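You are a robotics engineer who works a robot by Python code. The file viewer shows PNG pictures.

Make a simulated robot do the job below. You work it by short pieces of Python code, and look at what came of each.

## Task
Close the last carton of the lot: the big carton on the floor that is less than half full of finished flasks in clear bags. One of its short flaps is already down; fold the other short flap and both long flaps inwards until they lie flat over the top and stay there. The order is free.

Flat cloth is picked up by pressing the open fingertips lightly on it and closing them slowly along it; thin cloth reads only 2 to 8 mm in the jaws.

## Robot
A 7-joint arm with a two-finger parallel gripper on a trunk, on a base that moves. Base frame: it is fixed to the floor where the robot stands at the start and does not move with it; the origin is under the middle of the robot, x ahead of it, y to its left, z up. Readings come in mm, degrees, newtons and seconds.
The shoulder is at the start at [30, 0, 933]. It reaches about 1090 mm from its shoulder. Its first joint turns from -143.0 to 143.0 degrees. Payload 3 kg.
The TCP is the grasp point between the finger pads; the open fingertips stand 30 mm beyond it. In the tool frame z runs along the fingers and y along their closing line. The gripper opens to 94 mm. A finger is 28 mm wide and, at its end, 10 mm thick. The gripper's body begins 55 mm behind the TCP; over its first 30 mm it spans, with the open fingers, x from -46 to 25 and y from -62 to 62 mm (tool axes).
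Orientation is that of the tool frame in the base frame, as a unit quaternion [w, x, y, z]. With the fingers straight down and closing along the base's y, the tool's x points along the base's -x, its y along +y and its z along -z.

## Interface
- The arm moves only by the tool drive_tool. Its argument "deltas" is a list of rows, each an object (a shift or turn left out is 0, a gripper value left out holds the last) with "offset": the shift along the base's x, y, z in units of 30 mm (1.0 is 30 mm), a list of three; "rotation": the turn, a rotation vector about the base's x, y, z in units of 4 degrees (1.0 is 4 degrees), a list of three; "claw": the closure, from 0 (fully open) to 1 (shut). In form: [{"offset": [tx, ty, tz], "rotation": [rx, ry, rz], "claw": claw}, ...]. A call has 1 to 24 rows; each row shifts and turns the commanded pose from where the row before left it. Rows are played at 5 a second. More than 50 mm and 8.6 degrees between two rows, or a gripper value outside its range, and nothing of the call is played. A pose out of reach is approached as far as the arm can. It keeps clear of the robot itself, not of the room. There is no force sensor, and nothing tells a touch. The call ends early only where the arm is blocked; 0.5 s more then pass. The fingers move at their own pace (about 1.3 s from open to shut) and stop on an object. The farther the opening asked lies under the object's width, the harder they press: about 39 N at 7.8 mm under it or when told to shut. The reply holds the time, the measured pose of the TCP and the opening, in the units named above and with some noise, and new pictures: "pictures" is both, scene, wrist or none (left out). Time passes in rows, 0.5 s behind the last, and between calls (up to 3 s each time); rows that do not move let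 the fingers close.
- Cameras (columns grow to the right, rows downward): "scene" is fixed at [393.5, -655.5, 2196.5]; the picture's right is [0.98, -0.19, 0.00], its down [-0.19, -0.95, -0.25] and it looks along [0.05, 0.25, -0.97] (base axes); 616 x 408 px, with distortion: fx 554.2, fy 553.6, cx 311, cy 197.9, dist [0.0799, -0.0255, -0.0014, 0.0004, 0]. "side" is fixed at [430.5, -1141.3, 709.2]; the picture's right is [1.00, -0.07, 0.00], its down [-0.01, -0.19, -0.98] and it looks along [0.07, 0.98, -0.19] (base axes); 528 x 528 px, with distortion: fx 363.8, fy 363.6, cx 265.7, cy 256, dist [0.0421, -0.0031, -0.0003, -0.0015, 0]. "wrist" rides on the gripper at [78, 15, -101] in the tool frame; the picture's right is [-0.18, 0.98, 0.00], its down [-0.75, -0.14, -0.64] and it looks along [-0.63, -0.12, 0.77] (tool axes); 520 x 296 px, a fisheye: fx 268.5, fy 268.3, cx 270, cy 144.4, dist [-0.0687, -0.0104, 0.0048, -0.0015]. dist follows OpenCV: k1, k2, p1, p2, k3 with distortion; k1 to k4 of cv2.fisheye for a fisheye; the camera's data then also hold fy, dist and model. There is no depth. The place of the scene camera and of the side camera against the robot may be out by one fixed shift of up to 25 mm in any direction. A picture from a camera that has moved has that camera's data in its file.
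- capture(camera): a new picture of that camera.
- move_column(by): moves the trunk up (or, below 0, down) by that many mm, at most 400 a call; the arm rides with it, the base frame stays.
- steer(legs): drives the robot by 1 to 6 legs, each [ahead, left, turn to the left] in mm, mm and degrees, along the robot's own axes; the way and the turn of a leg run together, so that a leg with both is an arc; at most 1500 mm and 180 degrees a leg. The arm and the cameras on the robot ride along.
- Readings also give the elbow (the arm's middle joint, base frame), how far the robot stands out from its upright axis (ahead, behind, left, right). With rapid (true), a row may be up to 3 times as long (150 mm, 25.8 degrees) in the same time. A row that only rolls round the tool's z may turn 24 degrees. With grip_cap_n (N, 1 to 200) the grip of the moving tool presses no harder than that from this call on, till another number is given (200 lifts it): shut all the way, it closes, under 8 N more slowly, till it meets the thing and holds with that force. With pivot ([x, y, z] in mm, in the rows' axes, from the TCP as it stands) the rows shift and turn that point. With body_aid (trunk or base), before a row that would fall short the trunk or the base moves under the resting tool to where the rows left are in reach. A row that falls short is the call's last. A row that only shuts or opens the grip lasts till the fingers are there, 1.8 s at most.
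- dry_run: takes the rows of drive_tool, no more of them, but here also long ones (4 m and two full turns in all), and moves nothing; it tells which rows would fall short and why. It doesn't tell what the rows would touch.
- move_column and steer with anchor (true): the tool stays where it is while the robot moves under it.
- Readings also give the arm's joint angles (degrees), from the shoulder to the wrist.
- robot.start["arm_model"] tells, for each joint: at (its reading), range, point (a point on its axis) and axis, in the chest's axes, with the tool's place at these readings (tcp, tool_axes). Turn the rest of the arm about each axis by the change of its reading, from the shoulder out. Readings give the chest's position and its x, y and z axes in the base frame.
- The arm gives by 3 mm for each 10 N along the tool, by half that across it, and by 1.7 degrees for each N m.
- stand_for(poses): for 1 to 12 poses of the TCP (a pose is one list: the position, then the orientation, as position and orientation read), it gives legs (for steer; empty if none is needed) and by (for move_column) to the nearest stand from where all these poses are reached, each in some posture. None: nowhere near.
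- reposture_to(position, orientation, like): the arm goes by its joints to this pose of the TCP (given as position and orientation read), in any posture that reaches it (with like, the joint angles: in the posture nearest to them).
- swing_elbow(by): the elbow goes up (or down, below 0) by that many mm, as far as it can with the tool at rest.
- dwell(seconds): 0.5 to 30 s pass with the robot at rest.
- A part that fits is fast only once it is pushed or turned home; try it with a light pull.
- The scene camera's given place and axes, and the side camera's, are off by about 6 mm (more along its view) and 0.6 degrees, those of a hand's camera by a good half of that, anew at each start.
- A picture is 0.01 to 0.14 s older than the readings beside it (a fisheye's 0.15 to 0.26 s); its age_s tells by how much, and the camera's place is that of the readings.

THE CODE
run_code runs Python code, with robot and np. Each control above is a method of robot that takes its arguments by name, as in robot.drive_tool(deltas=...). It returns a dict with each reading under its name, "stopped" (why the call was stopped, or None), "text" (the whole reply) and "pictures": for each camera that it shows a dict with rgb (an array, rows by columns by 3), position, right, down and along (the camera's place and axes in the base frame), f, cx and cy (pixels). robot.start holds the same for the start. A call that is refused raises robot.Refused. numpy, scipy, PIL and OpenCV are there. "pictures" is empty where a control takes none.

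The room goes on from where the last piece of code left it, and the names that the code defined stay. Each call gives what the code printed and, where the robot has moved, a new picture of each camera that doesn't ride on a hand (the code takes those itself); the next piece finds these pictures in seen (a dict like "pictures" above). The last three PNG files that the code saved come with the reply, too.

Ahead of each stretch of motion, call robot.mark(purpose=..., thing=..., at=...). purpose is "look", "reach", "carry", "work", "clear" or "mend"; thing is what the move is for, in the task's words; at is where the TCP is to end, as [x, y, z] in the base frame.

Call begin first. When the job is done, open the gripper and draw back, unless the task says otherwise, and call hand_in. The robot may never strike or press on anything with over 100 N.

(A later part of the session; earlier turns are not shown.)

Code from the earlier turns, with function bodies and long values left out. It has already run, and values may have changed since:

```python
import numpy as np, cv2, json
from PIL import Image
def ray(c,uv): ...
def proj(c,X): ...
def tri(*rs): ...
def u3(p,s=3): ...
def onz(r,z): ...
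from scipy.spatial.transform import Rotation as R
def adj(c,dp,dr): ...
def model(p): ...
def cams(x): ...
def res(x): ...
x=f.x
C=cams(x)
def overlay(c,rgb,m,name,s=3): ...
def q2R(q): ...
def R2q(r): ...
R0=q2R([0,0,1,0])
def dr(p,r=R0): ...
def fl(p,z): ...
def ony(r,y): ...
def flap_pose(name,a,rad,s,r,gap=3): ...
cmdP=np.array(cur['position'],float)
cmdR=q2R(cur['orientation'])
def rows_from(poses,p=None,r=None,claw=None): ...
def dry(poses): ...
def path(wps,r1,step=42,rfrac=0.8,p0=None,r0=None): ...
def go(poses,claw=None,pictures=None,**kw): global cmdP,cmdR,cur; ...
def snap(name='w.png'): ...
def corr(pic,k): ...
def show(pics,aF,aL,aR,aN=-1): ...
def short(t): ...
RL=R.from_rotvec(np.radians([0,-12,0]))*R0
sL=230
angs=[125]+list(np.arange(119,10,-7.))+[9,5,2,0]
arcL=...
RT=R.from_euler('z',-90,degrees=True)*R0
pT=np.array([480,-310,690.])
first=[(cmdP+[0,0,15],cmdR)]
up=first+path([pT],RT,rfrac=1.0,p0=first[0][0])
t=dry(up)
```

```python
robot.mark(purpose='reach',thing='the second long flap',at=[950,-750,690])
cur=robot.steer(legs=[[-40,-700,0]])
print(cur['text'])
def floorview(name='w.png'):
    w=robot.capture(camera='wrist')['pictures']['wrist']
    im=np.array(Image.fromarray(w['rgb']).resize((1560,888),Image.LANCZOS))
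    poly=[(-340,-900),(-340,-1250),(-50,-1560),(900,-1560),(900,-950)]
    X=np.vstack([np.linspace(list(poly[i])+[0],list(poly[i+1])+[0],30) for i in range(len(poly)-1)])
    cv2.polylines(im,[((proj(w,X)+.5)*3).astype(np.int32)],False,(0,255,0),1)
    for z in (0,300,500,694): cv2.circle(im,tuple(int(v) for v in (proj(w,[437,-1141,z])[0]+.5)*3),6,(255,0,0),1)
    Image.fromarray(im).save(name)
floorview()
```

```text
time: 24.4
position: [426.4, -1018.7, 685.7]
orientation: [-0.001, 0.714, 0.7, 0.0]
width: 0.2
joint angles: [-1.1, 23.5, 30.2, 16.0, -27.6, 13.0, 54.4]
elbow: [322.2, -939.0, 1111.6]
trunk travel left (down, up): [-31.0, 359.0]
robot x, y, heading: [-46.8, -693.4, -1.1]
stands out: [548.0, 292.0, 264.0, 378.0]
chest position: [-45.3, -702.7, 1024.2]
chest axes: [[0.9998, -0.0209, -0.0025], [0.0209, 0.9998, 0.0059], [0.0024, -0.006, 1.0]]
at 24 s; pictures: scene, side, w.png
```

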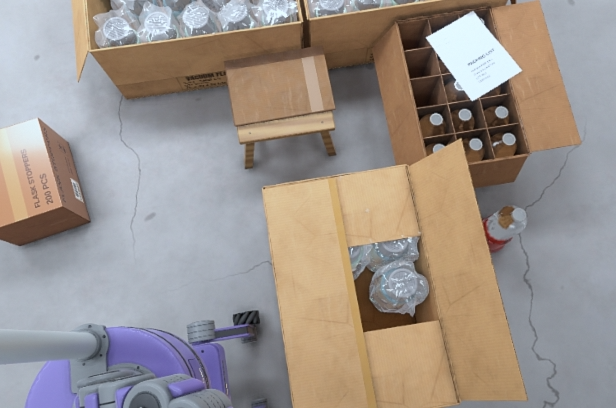

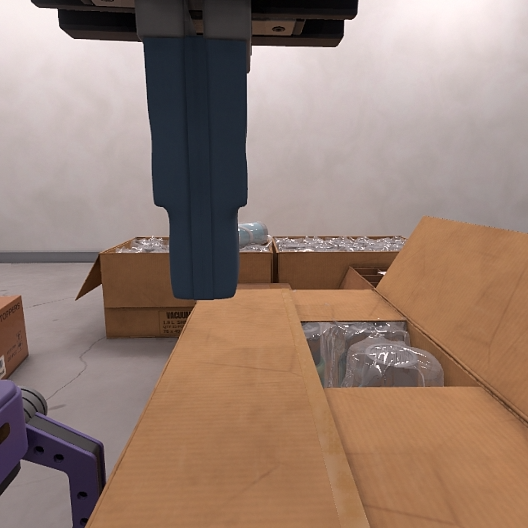

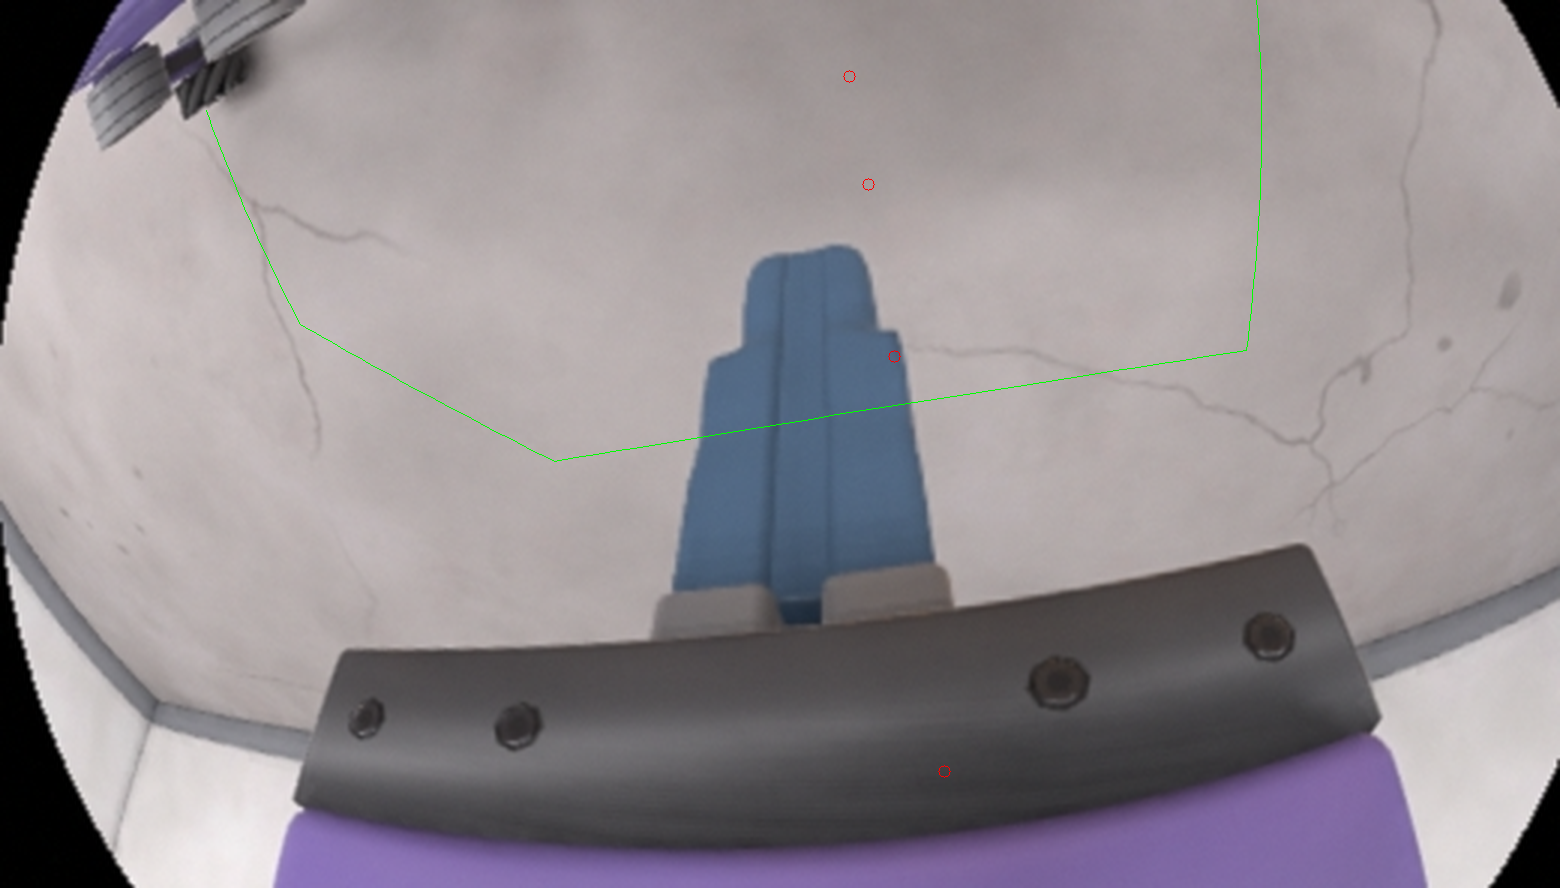

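```python
robot.mark(purpose='reach',thing='the second long flap',at=[972,-756,688])
cur=robot.steer(legs=[[0,-195,0],[0,-566,91.1],[15,-355,0]])
print(cur['text'])
w=robot.capture(camera='wrist')['pictures']['wrist']
p=x[:13].copy();p[7:11]=[0,-1,1,121.3];M2=model(p)
overlay(w,w['rgb'],M2,'w.png');overlay(C['S'],cur['pictures']['scene']['rgb'],M2,'a.png',2)
```

```text
time: 32.2
position: [971.7, -758.2, 688.6]
orientation: [0.0, 0.0, 1.0, -0.002]
width: 0.2
joint angles: [-0.7, 23.7, 29.9, 16.0, -26.6, 13.0, 53.6]
elbow: [892.0, -862.1, 1115.2]
trunk travel left (down, up): [-31.0, 359.0]
robot x, y, heading: [658.9, -1236.4, 90.0]
stands out: [548.0, 289.0, 259.0, 377.0]
chest position: [661.0, -1236.2, 1023.1]
chest axes: [[0.0006, 1.0, -0.0025], [-1.0, 0.0006, 0.0014], [0.0014, 0.0025, 1.0]]
cut short: leg 2
at 32 s; pictures: scene, side, w.png, a.png
```

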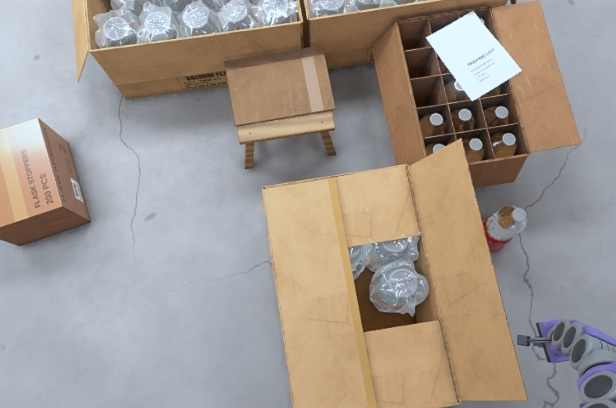

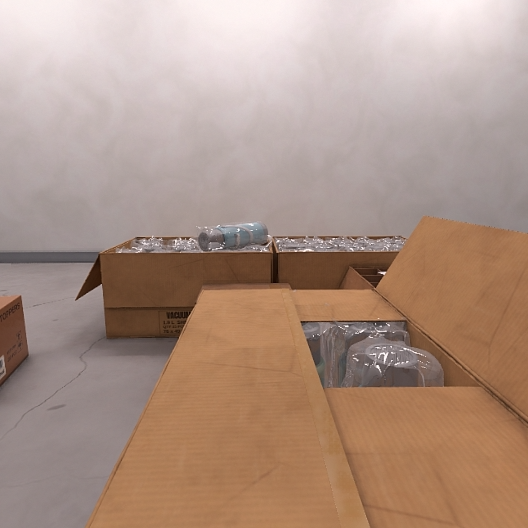

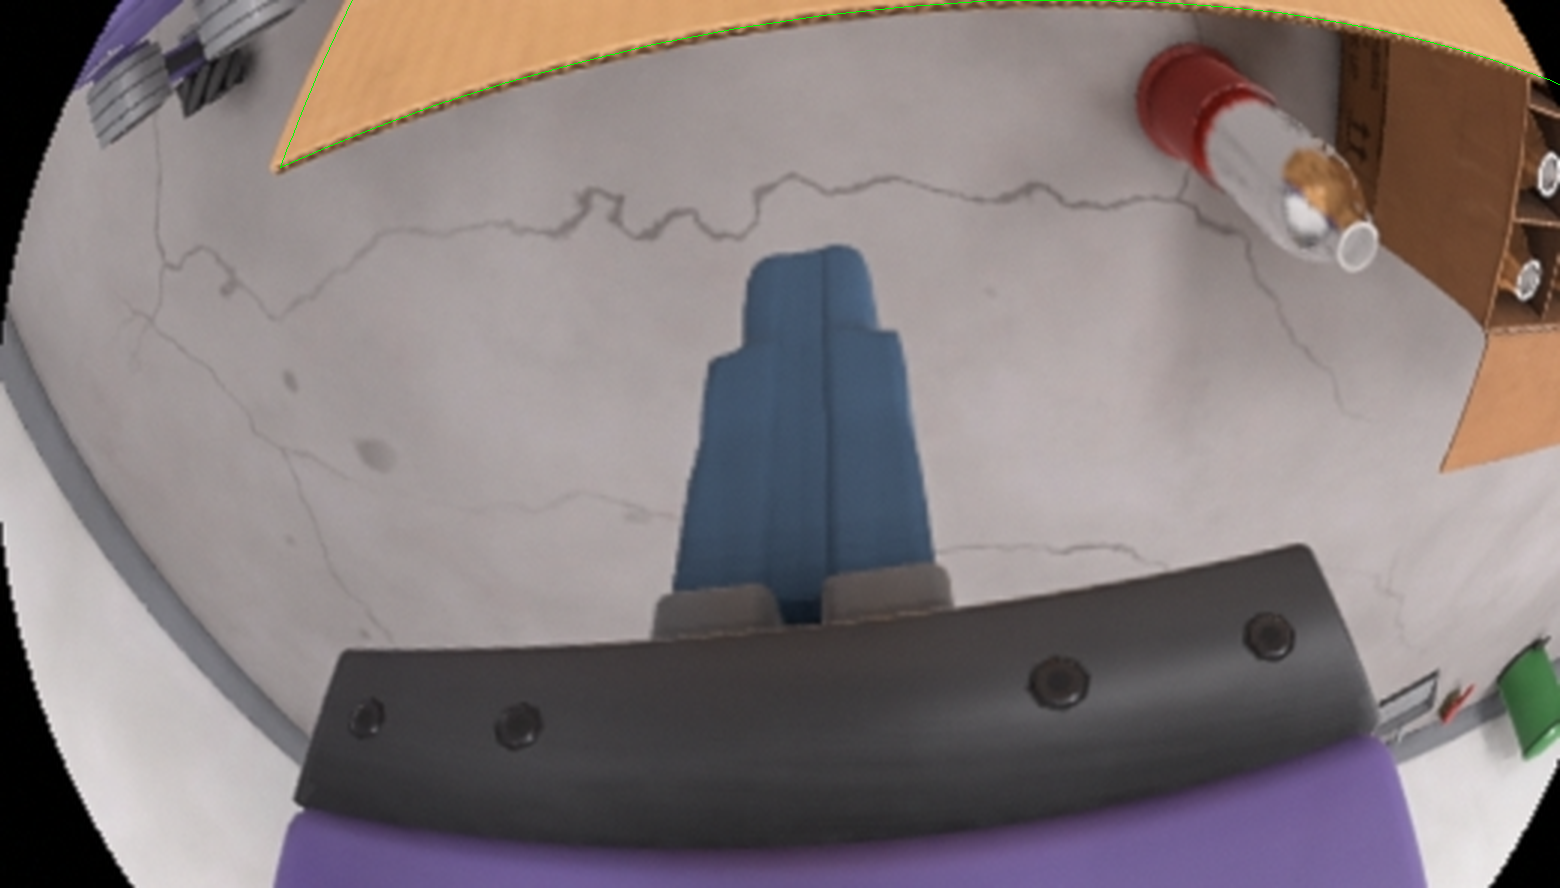

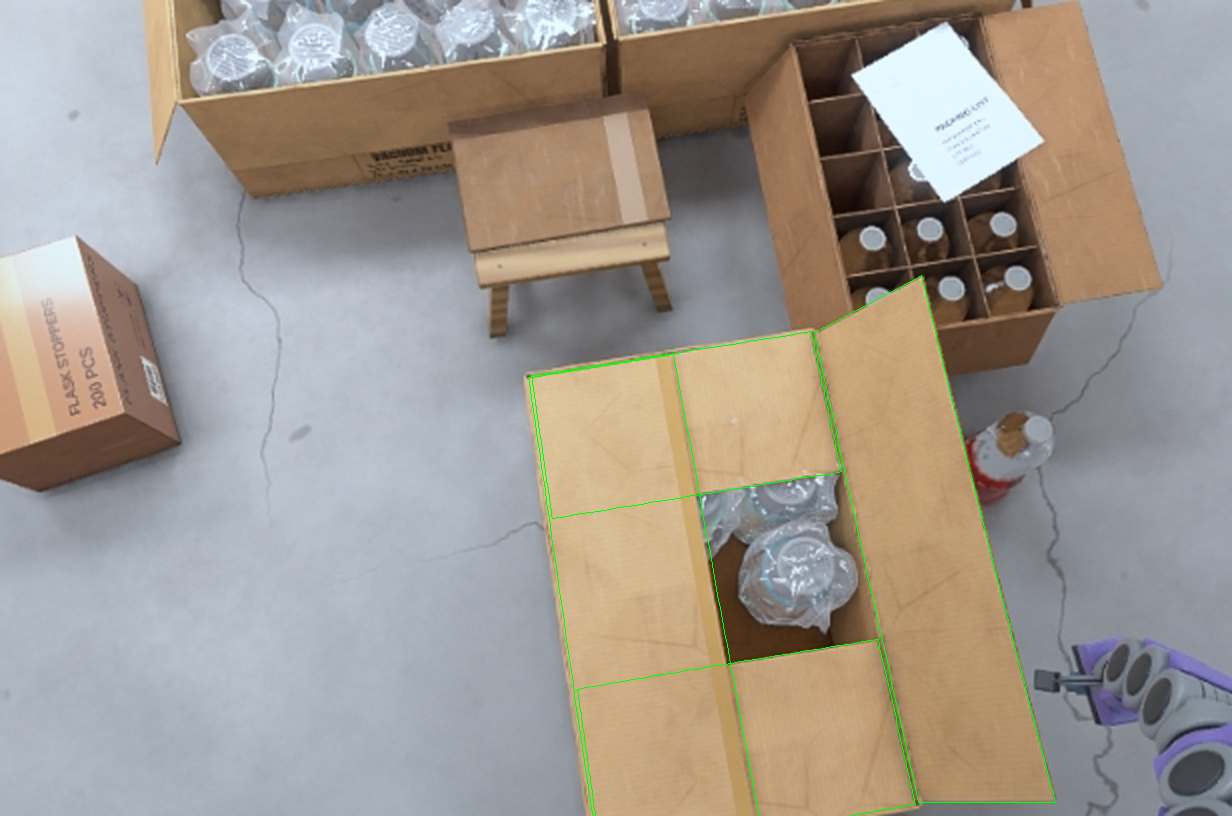

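```python
cmdP=np.array(cur['position'],float);cmdR=q2R(cur['orientation'])
sR=-232
RR=R.from_rotvec(np.radians([0,8,0]))*R0
arcR=[]
for a in angs:
    k=np.clip((90-a)/80,0,1)
    r_=R.from_rotvec(np.radians((1-k)*np.array([0,8,0])+k*np.array([8,8,0])))*R0
    arcR.append((flap_pose('R',a,205-5*k,sR,r_),r_))
p1=np.array([962,arcR[0][0][1]-1,598.])
ap=path([[971,-756,635],p1],RR,step=35,rfrac=1)
print(arcR[0][0],arcR[1][0],arcR[-1][0],len(ap))
t1=dry(ap);t2=dry([ap[-1]]+arcR+[(arcR[-1][0]-[0,0,5],arcR[-1][1])]);print(t1,t2)
if 'every row' in t1 and 'every row' in t2:
    robot.mark(purpose='reach',thing='the second long flap',at=p1.tolist())
    go(ap)
    if not cur['stopped'] and np.linalg.norm(np.array(cur['position'])-p1)<8:
        robot.mark(purpose='work',thing='the second long flap',at=arcR[-1][0].tolist())
        go(arcR)
    w=snap()
```

```text
[ 931.3 -759.1  588.6] [ 914.5 -758.5  601.1] [ 601.  -751.6  435.7] 4
every row is in reach every row is in reach
time: 34.2
position: [961.9, -761.6, 598.1]
orientation: [-0.069, 0.0, 0.998, 0.001]
width: 0.2
joint angles: [8.5, 29.6, 21.5, 14.1, 6.3, 13.6, 33.5]
elbow: [909.3, -838.2, 1031.7]
joints allow a turn about the tool's z of: [140.0, -240.0]
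trunk travel left (down, up): [-25.0, 365.0]
robot x, y, heading: [658.5, -1236.4, 90.0]
stands out: [541.0, 289.0, 259.0, 395.0]
chest position: [660.8, -1236.1, 1023.1]
chest axes: [[0.0006, 1.0, -0.0026], [-1.0, 0.0006, 0.0016], [0.0016, 0.0026, 1.0]]
cmd [ 962.  -760.1  598. ] err [-0.1 -1.5  0.1] [ 0.1 -0.1 -0. ]
time: 39.6
position: [600.2, -751.3, 435.9]
orientation: [-0.069, -0.002, 0.995, 0.068]
width: 0.2
joint angles: [-49.3, 36.9, 28.6, 16.1, 77.0, 8.9, 10.9]
elbow: [573.0, -832.1, 883.4]
joints allow a turn about the tool's z of: [240.0, -180.0]
trunk travel left (down, up): [-25.0, 365.0]
robot x, y, heading: [658.5, -1236.4, 90.0]
stands out: [527.0, 290.0, 259.0, 264.0]
chest position: [657.4, -1236.5, 996.9]
chest axes: [[0.0006, 1.0, -0.0024], [-1.0, 0.0006, -0.0015], [-0.0015, 0.0024, 1.0]]
cmd [ 601.  -751.6  435.7] err [-0.8  0.3  0.2] [-0.2 -0.1  0.2]
at 40 s; pictures: scene, side, w.png
```

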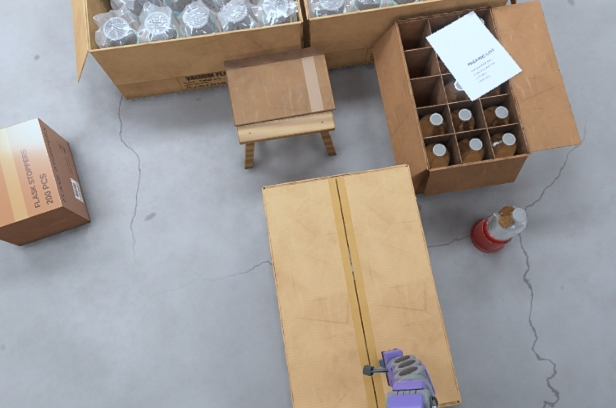

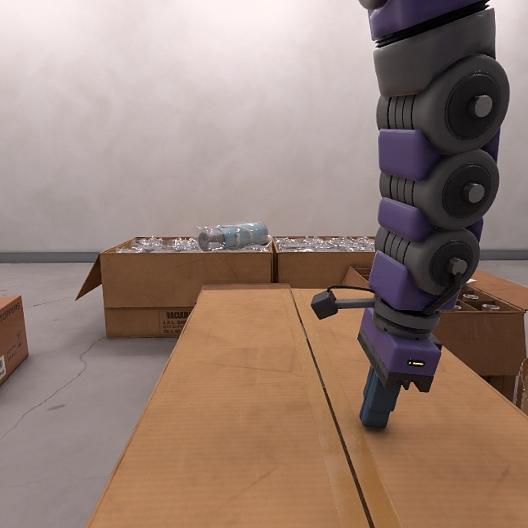

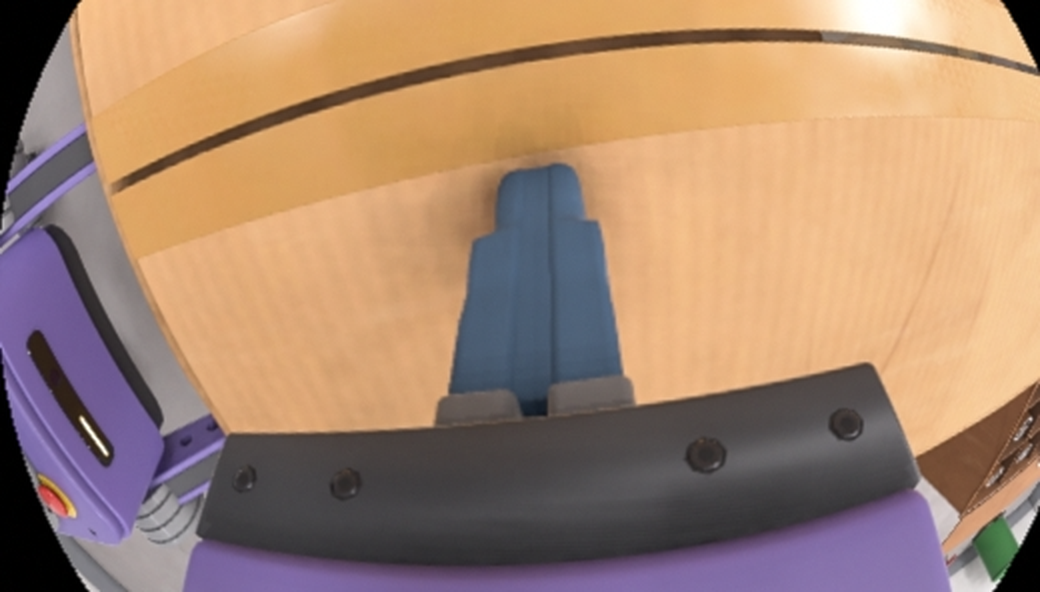

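```python
pE=np.array([615,-790,680.])
first=[(cmdP+[0,0,20],cmdR)]
up=first+path([pE],cmdR,p0=first[0][0])
t=dry(up);print(t)
if 'every row' in t:
    robot.mark(purpose='clear',thing='the carton',at=pE.tolist())
    rows=rows_from(up,claw=0.0);rows[0]['claw']=1.0
    cur=robot.drive_tool(deltas=rows);cmdP=pE;print(cur['text'])
    a1=robot.capture(camera='side')['pictures']['side']
    robot.dwell(seconds=2)
    pics={k:robot.capture(camera=k)['pictures'][k] for k in('scene','side')}
    show(pics,0,1,1)
    Image.fromarray(np.vstack([a1['rgb'][270:330,180:420],pics['side']['rgb'][270:330,180:420]])).resize((1440,720),Image.BICUBIC).save('c.png')
```

```text
every row is in reach
time: 42.7
position: [613.6, -792.1, 677.9]
orientation: [-0.071, 0.0, 0.995, 0.068]
width: 93.5
joint angles: [-10.6, 18.8, 25.3, 31.1, 47.2, -6.5, 9.0]
elbow: [741.1, -841.9, 1115.2]
joints allow a turn about the tool's z of: [180.0, -360.0]
trunk travel left (down, up): [-12.0, 378.0]
robot x, y, heading: [658.5, -1236.4, 90.0]
stands out: [510.0, 290.0, 259.0, 264.0]
chest position: [658.2, -1235.6, 1006.1]
chest axes: [[0.0007, 1.0, -0.0023], [-1.0, 0.0007, -0.0004], [-0.0004, 0.0023, 1.0]]
at 45 s; pictures: scene, side, a.png, b.png, c.png
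```

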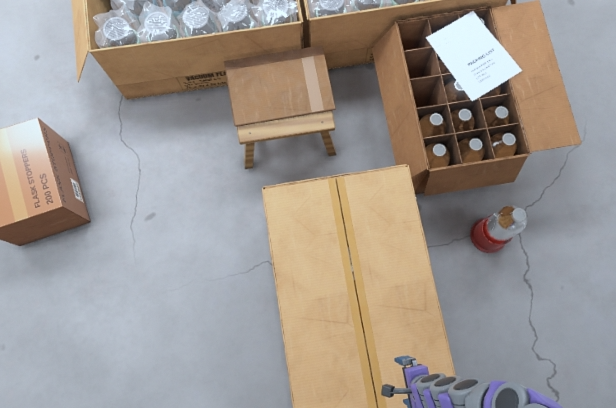

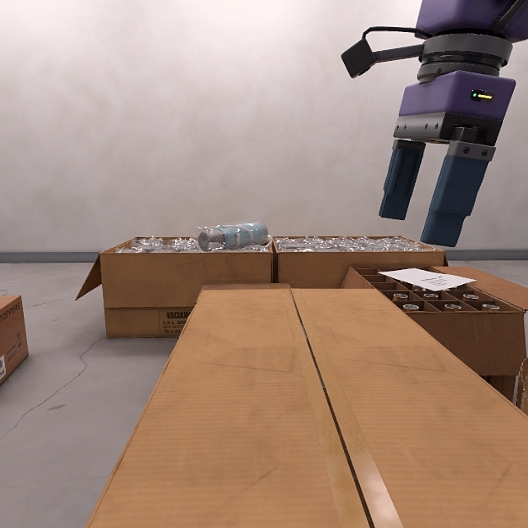

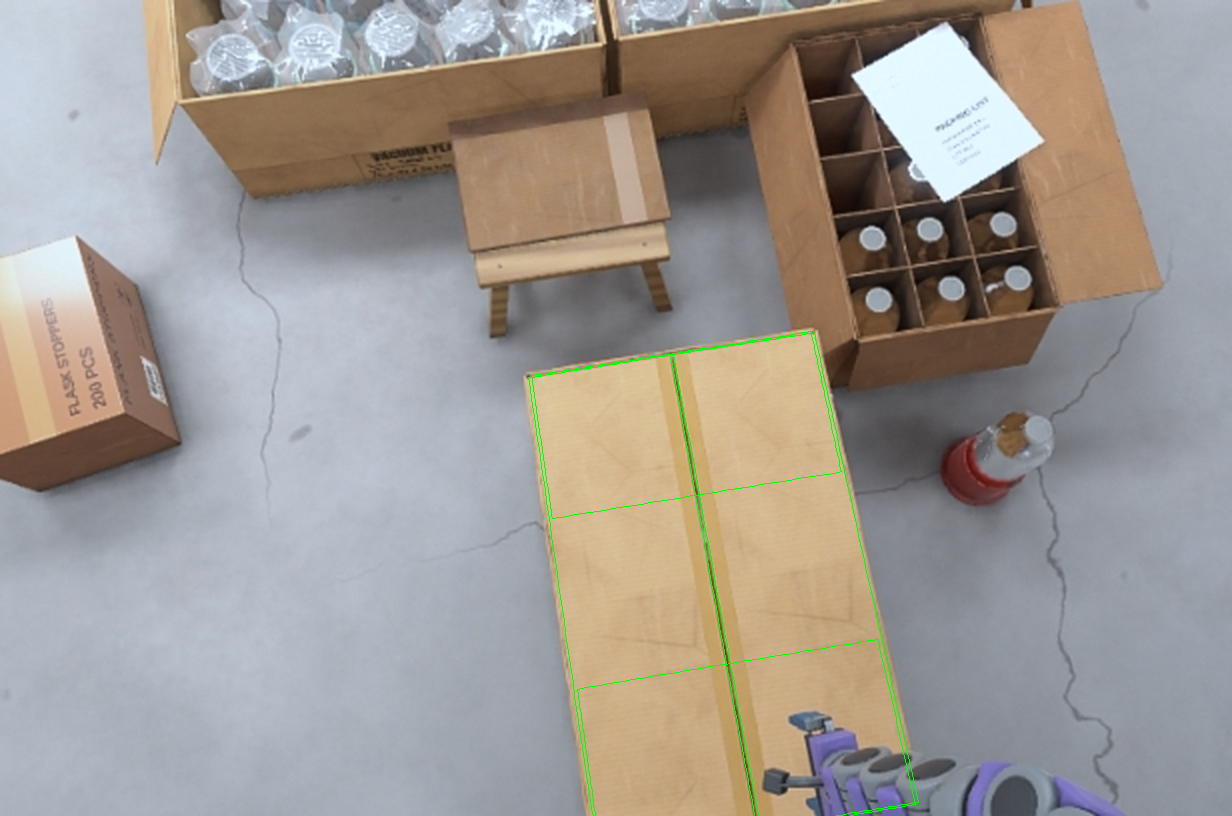

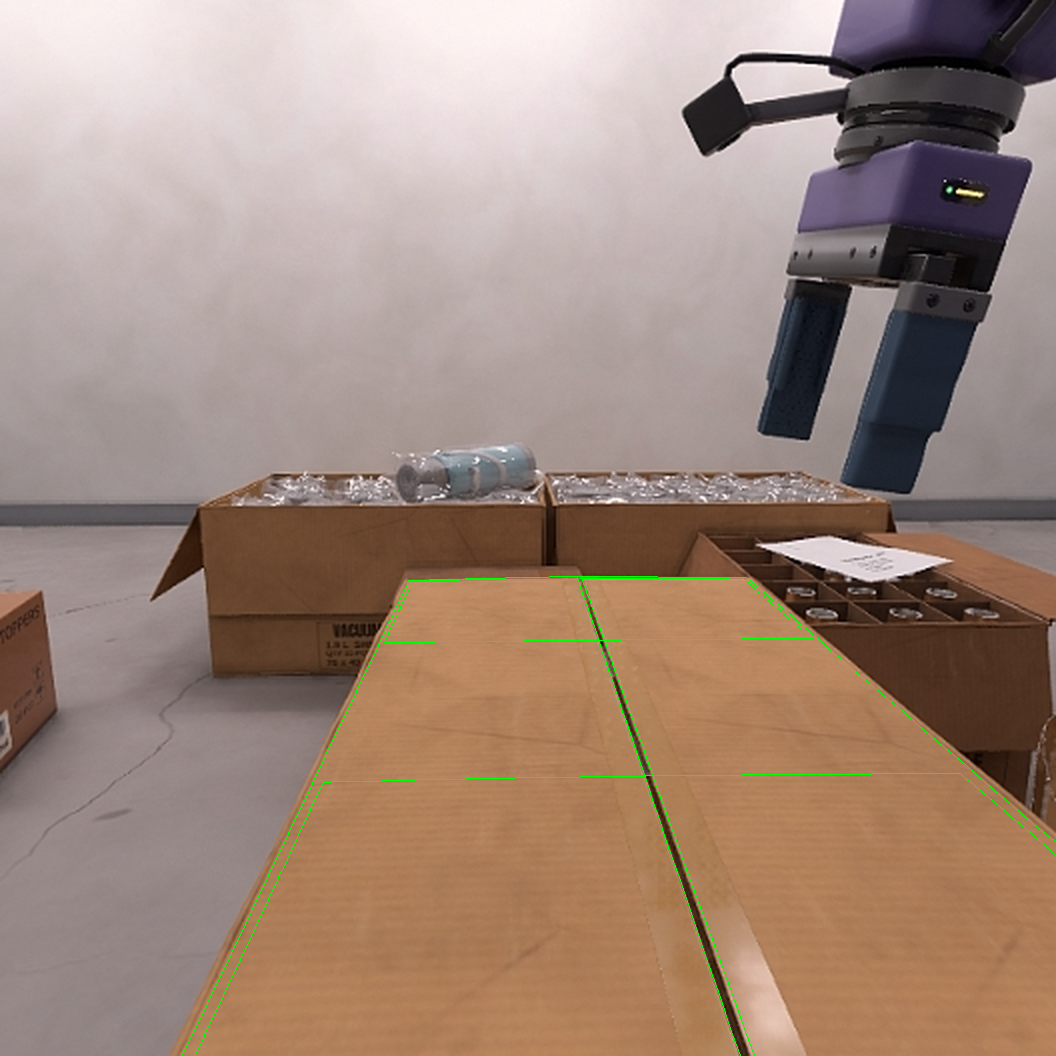

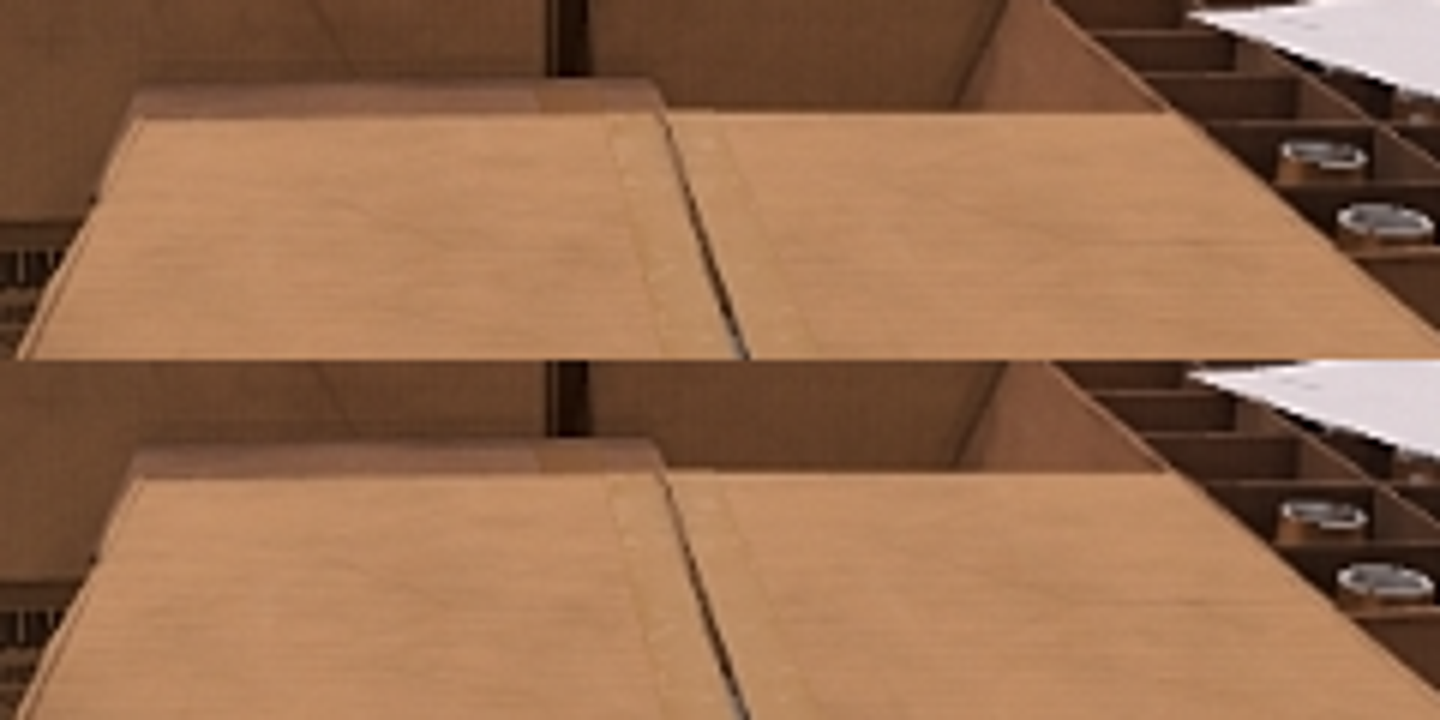

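Request:
hand_in()

```text
Handed in.
```

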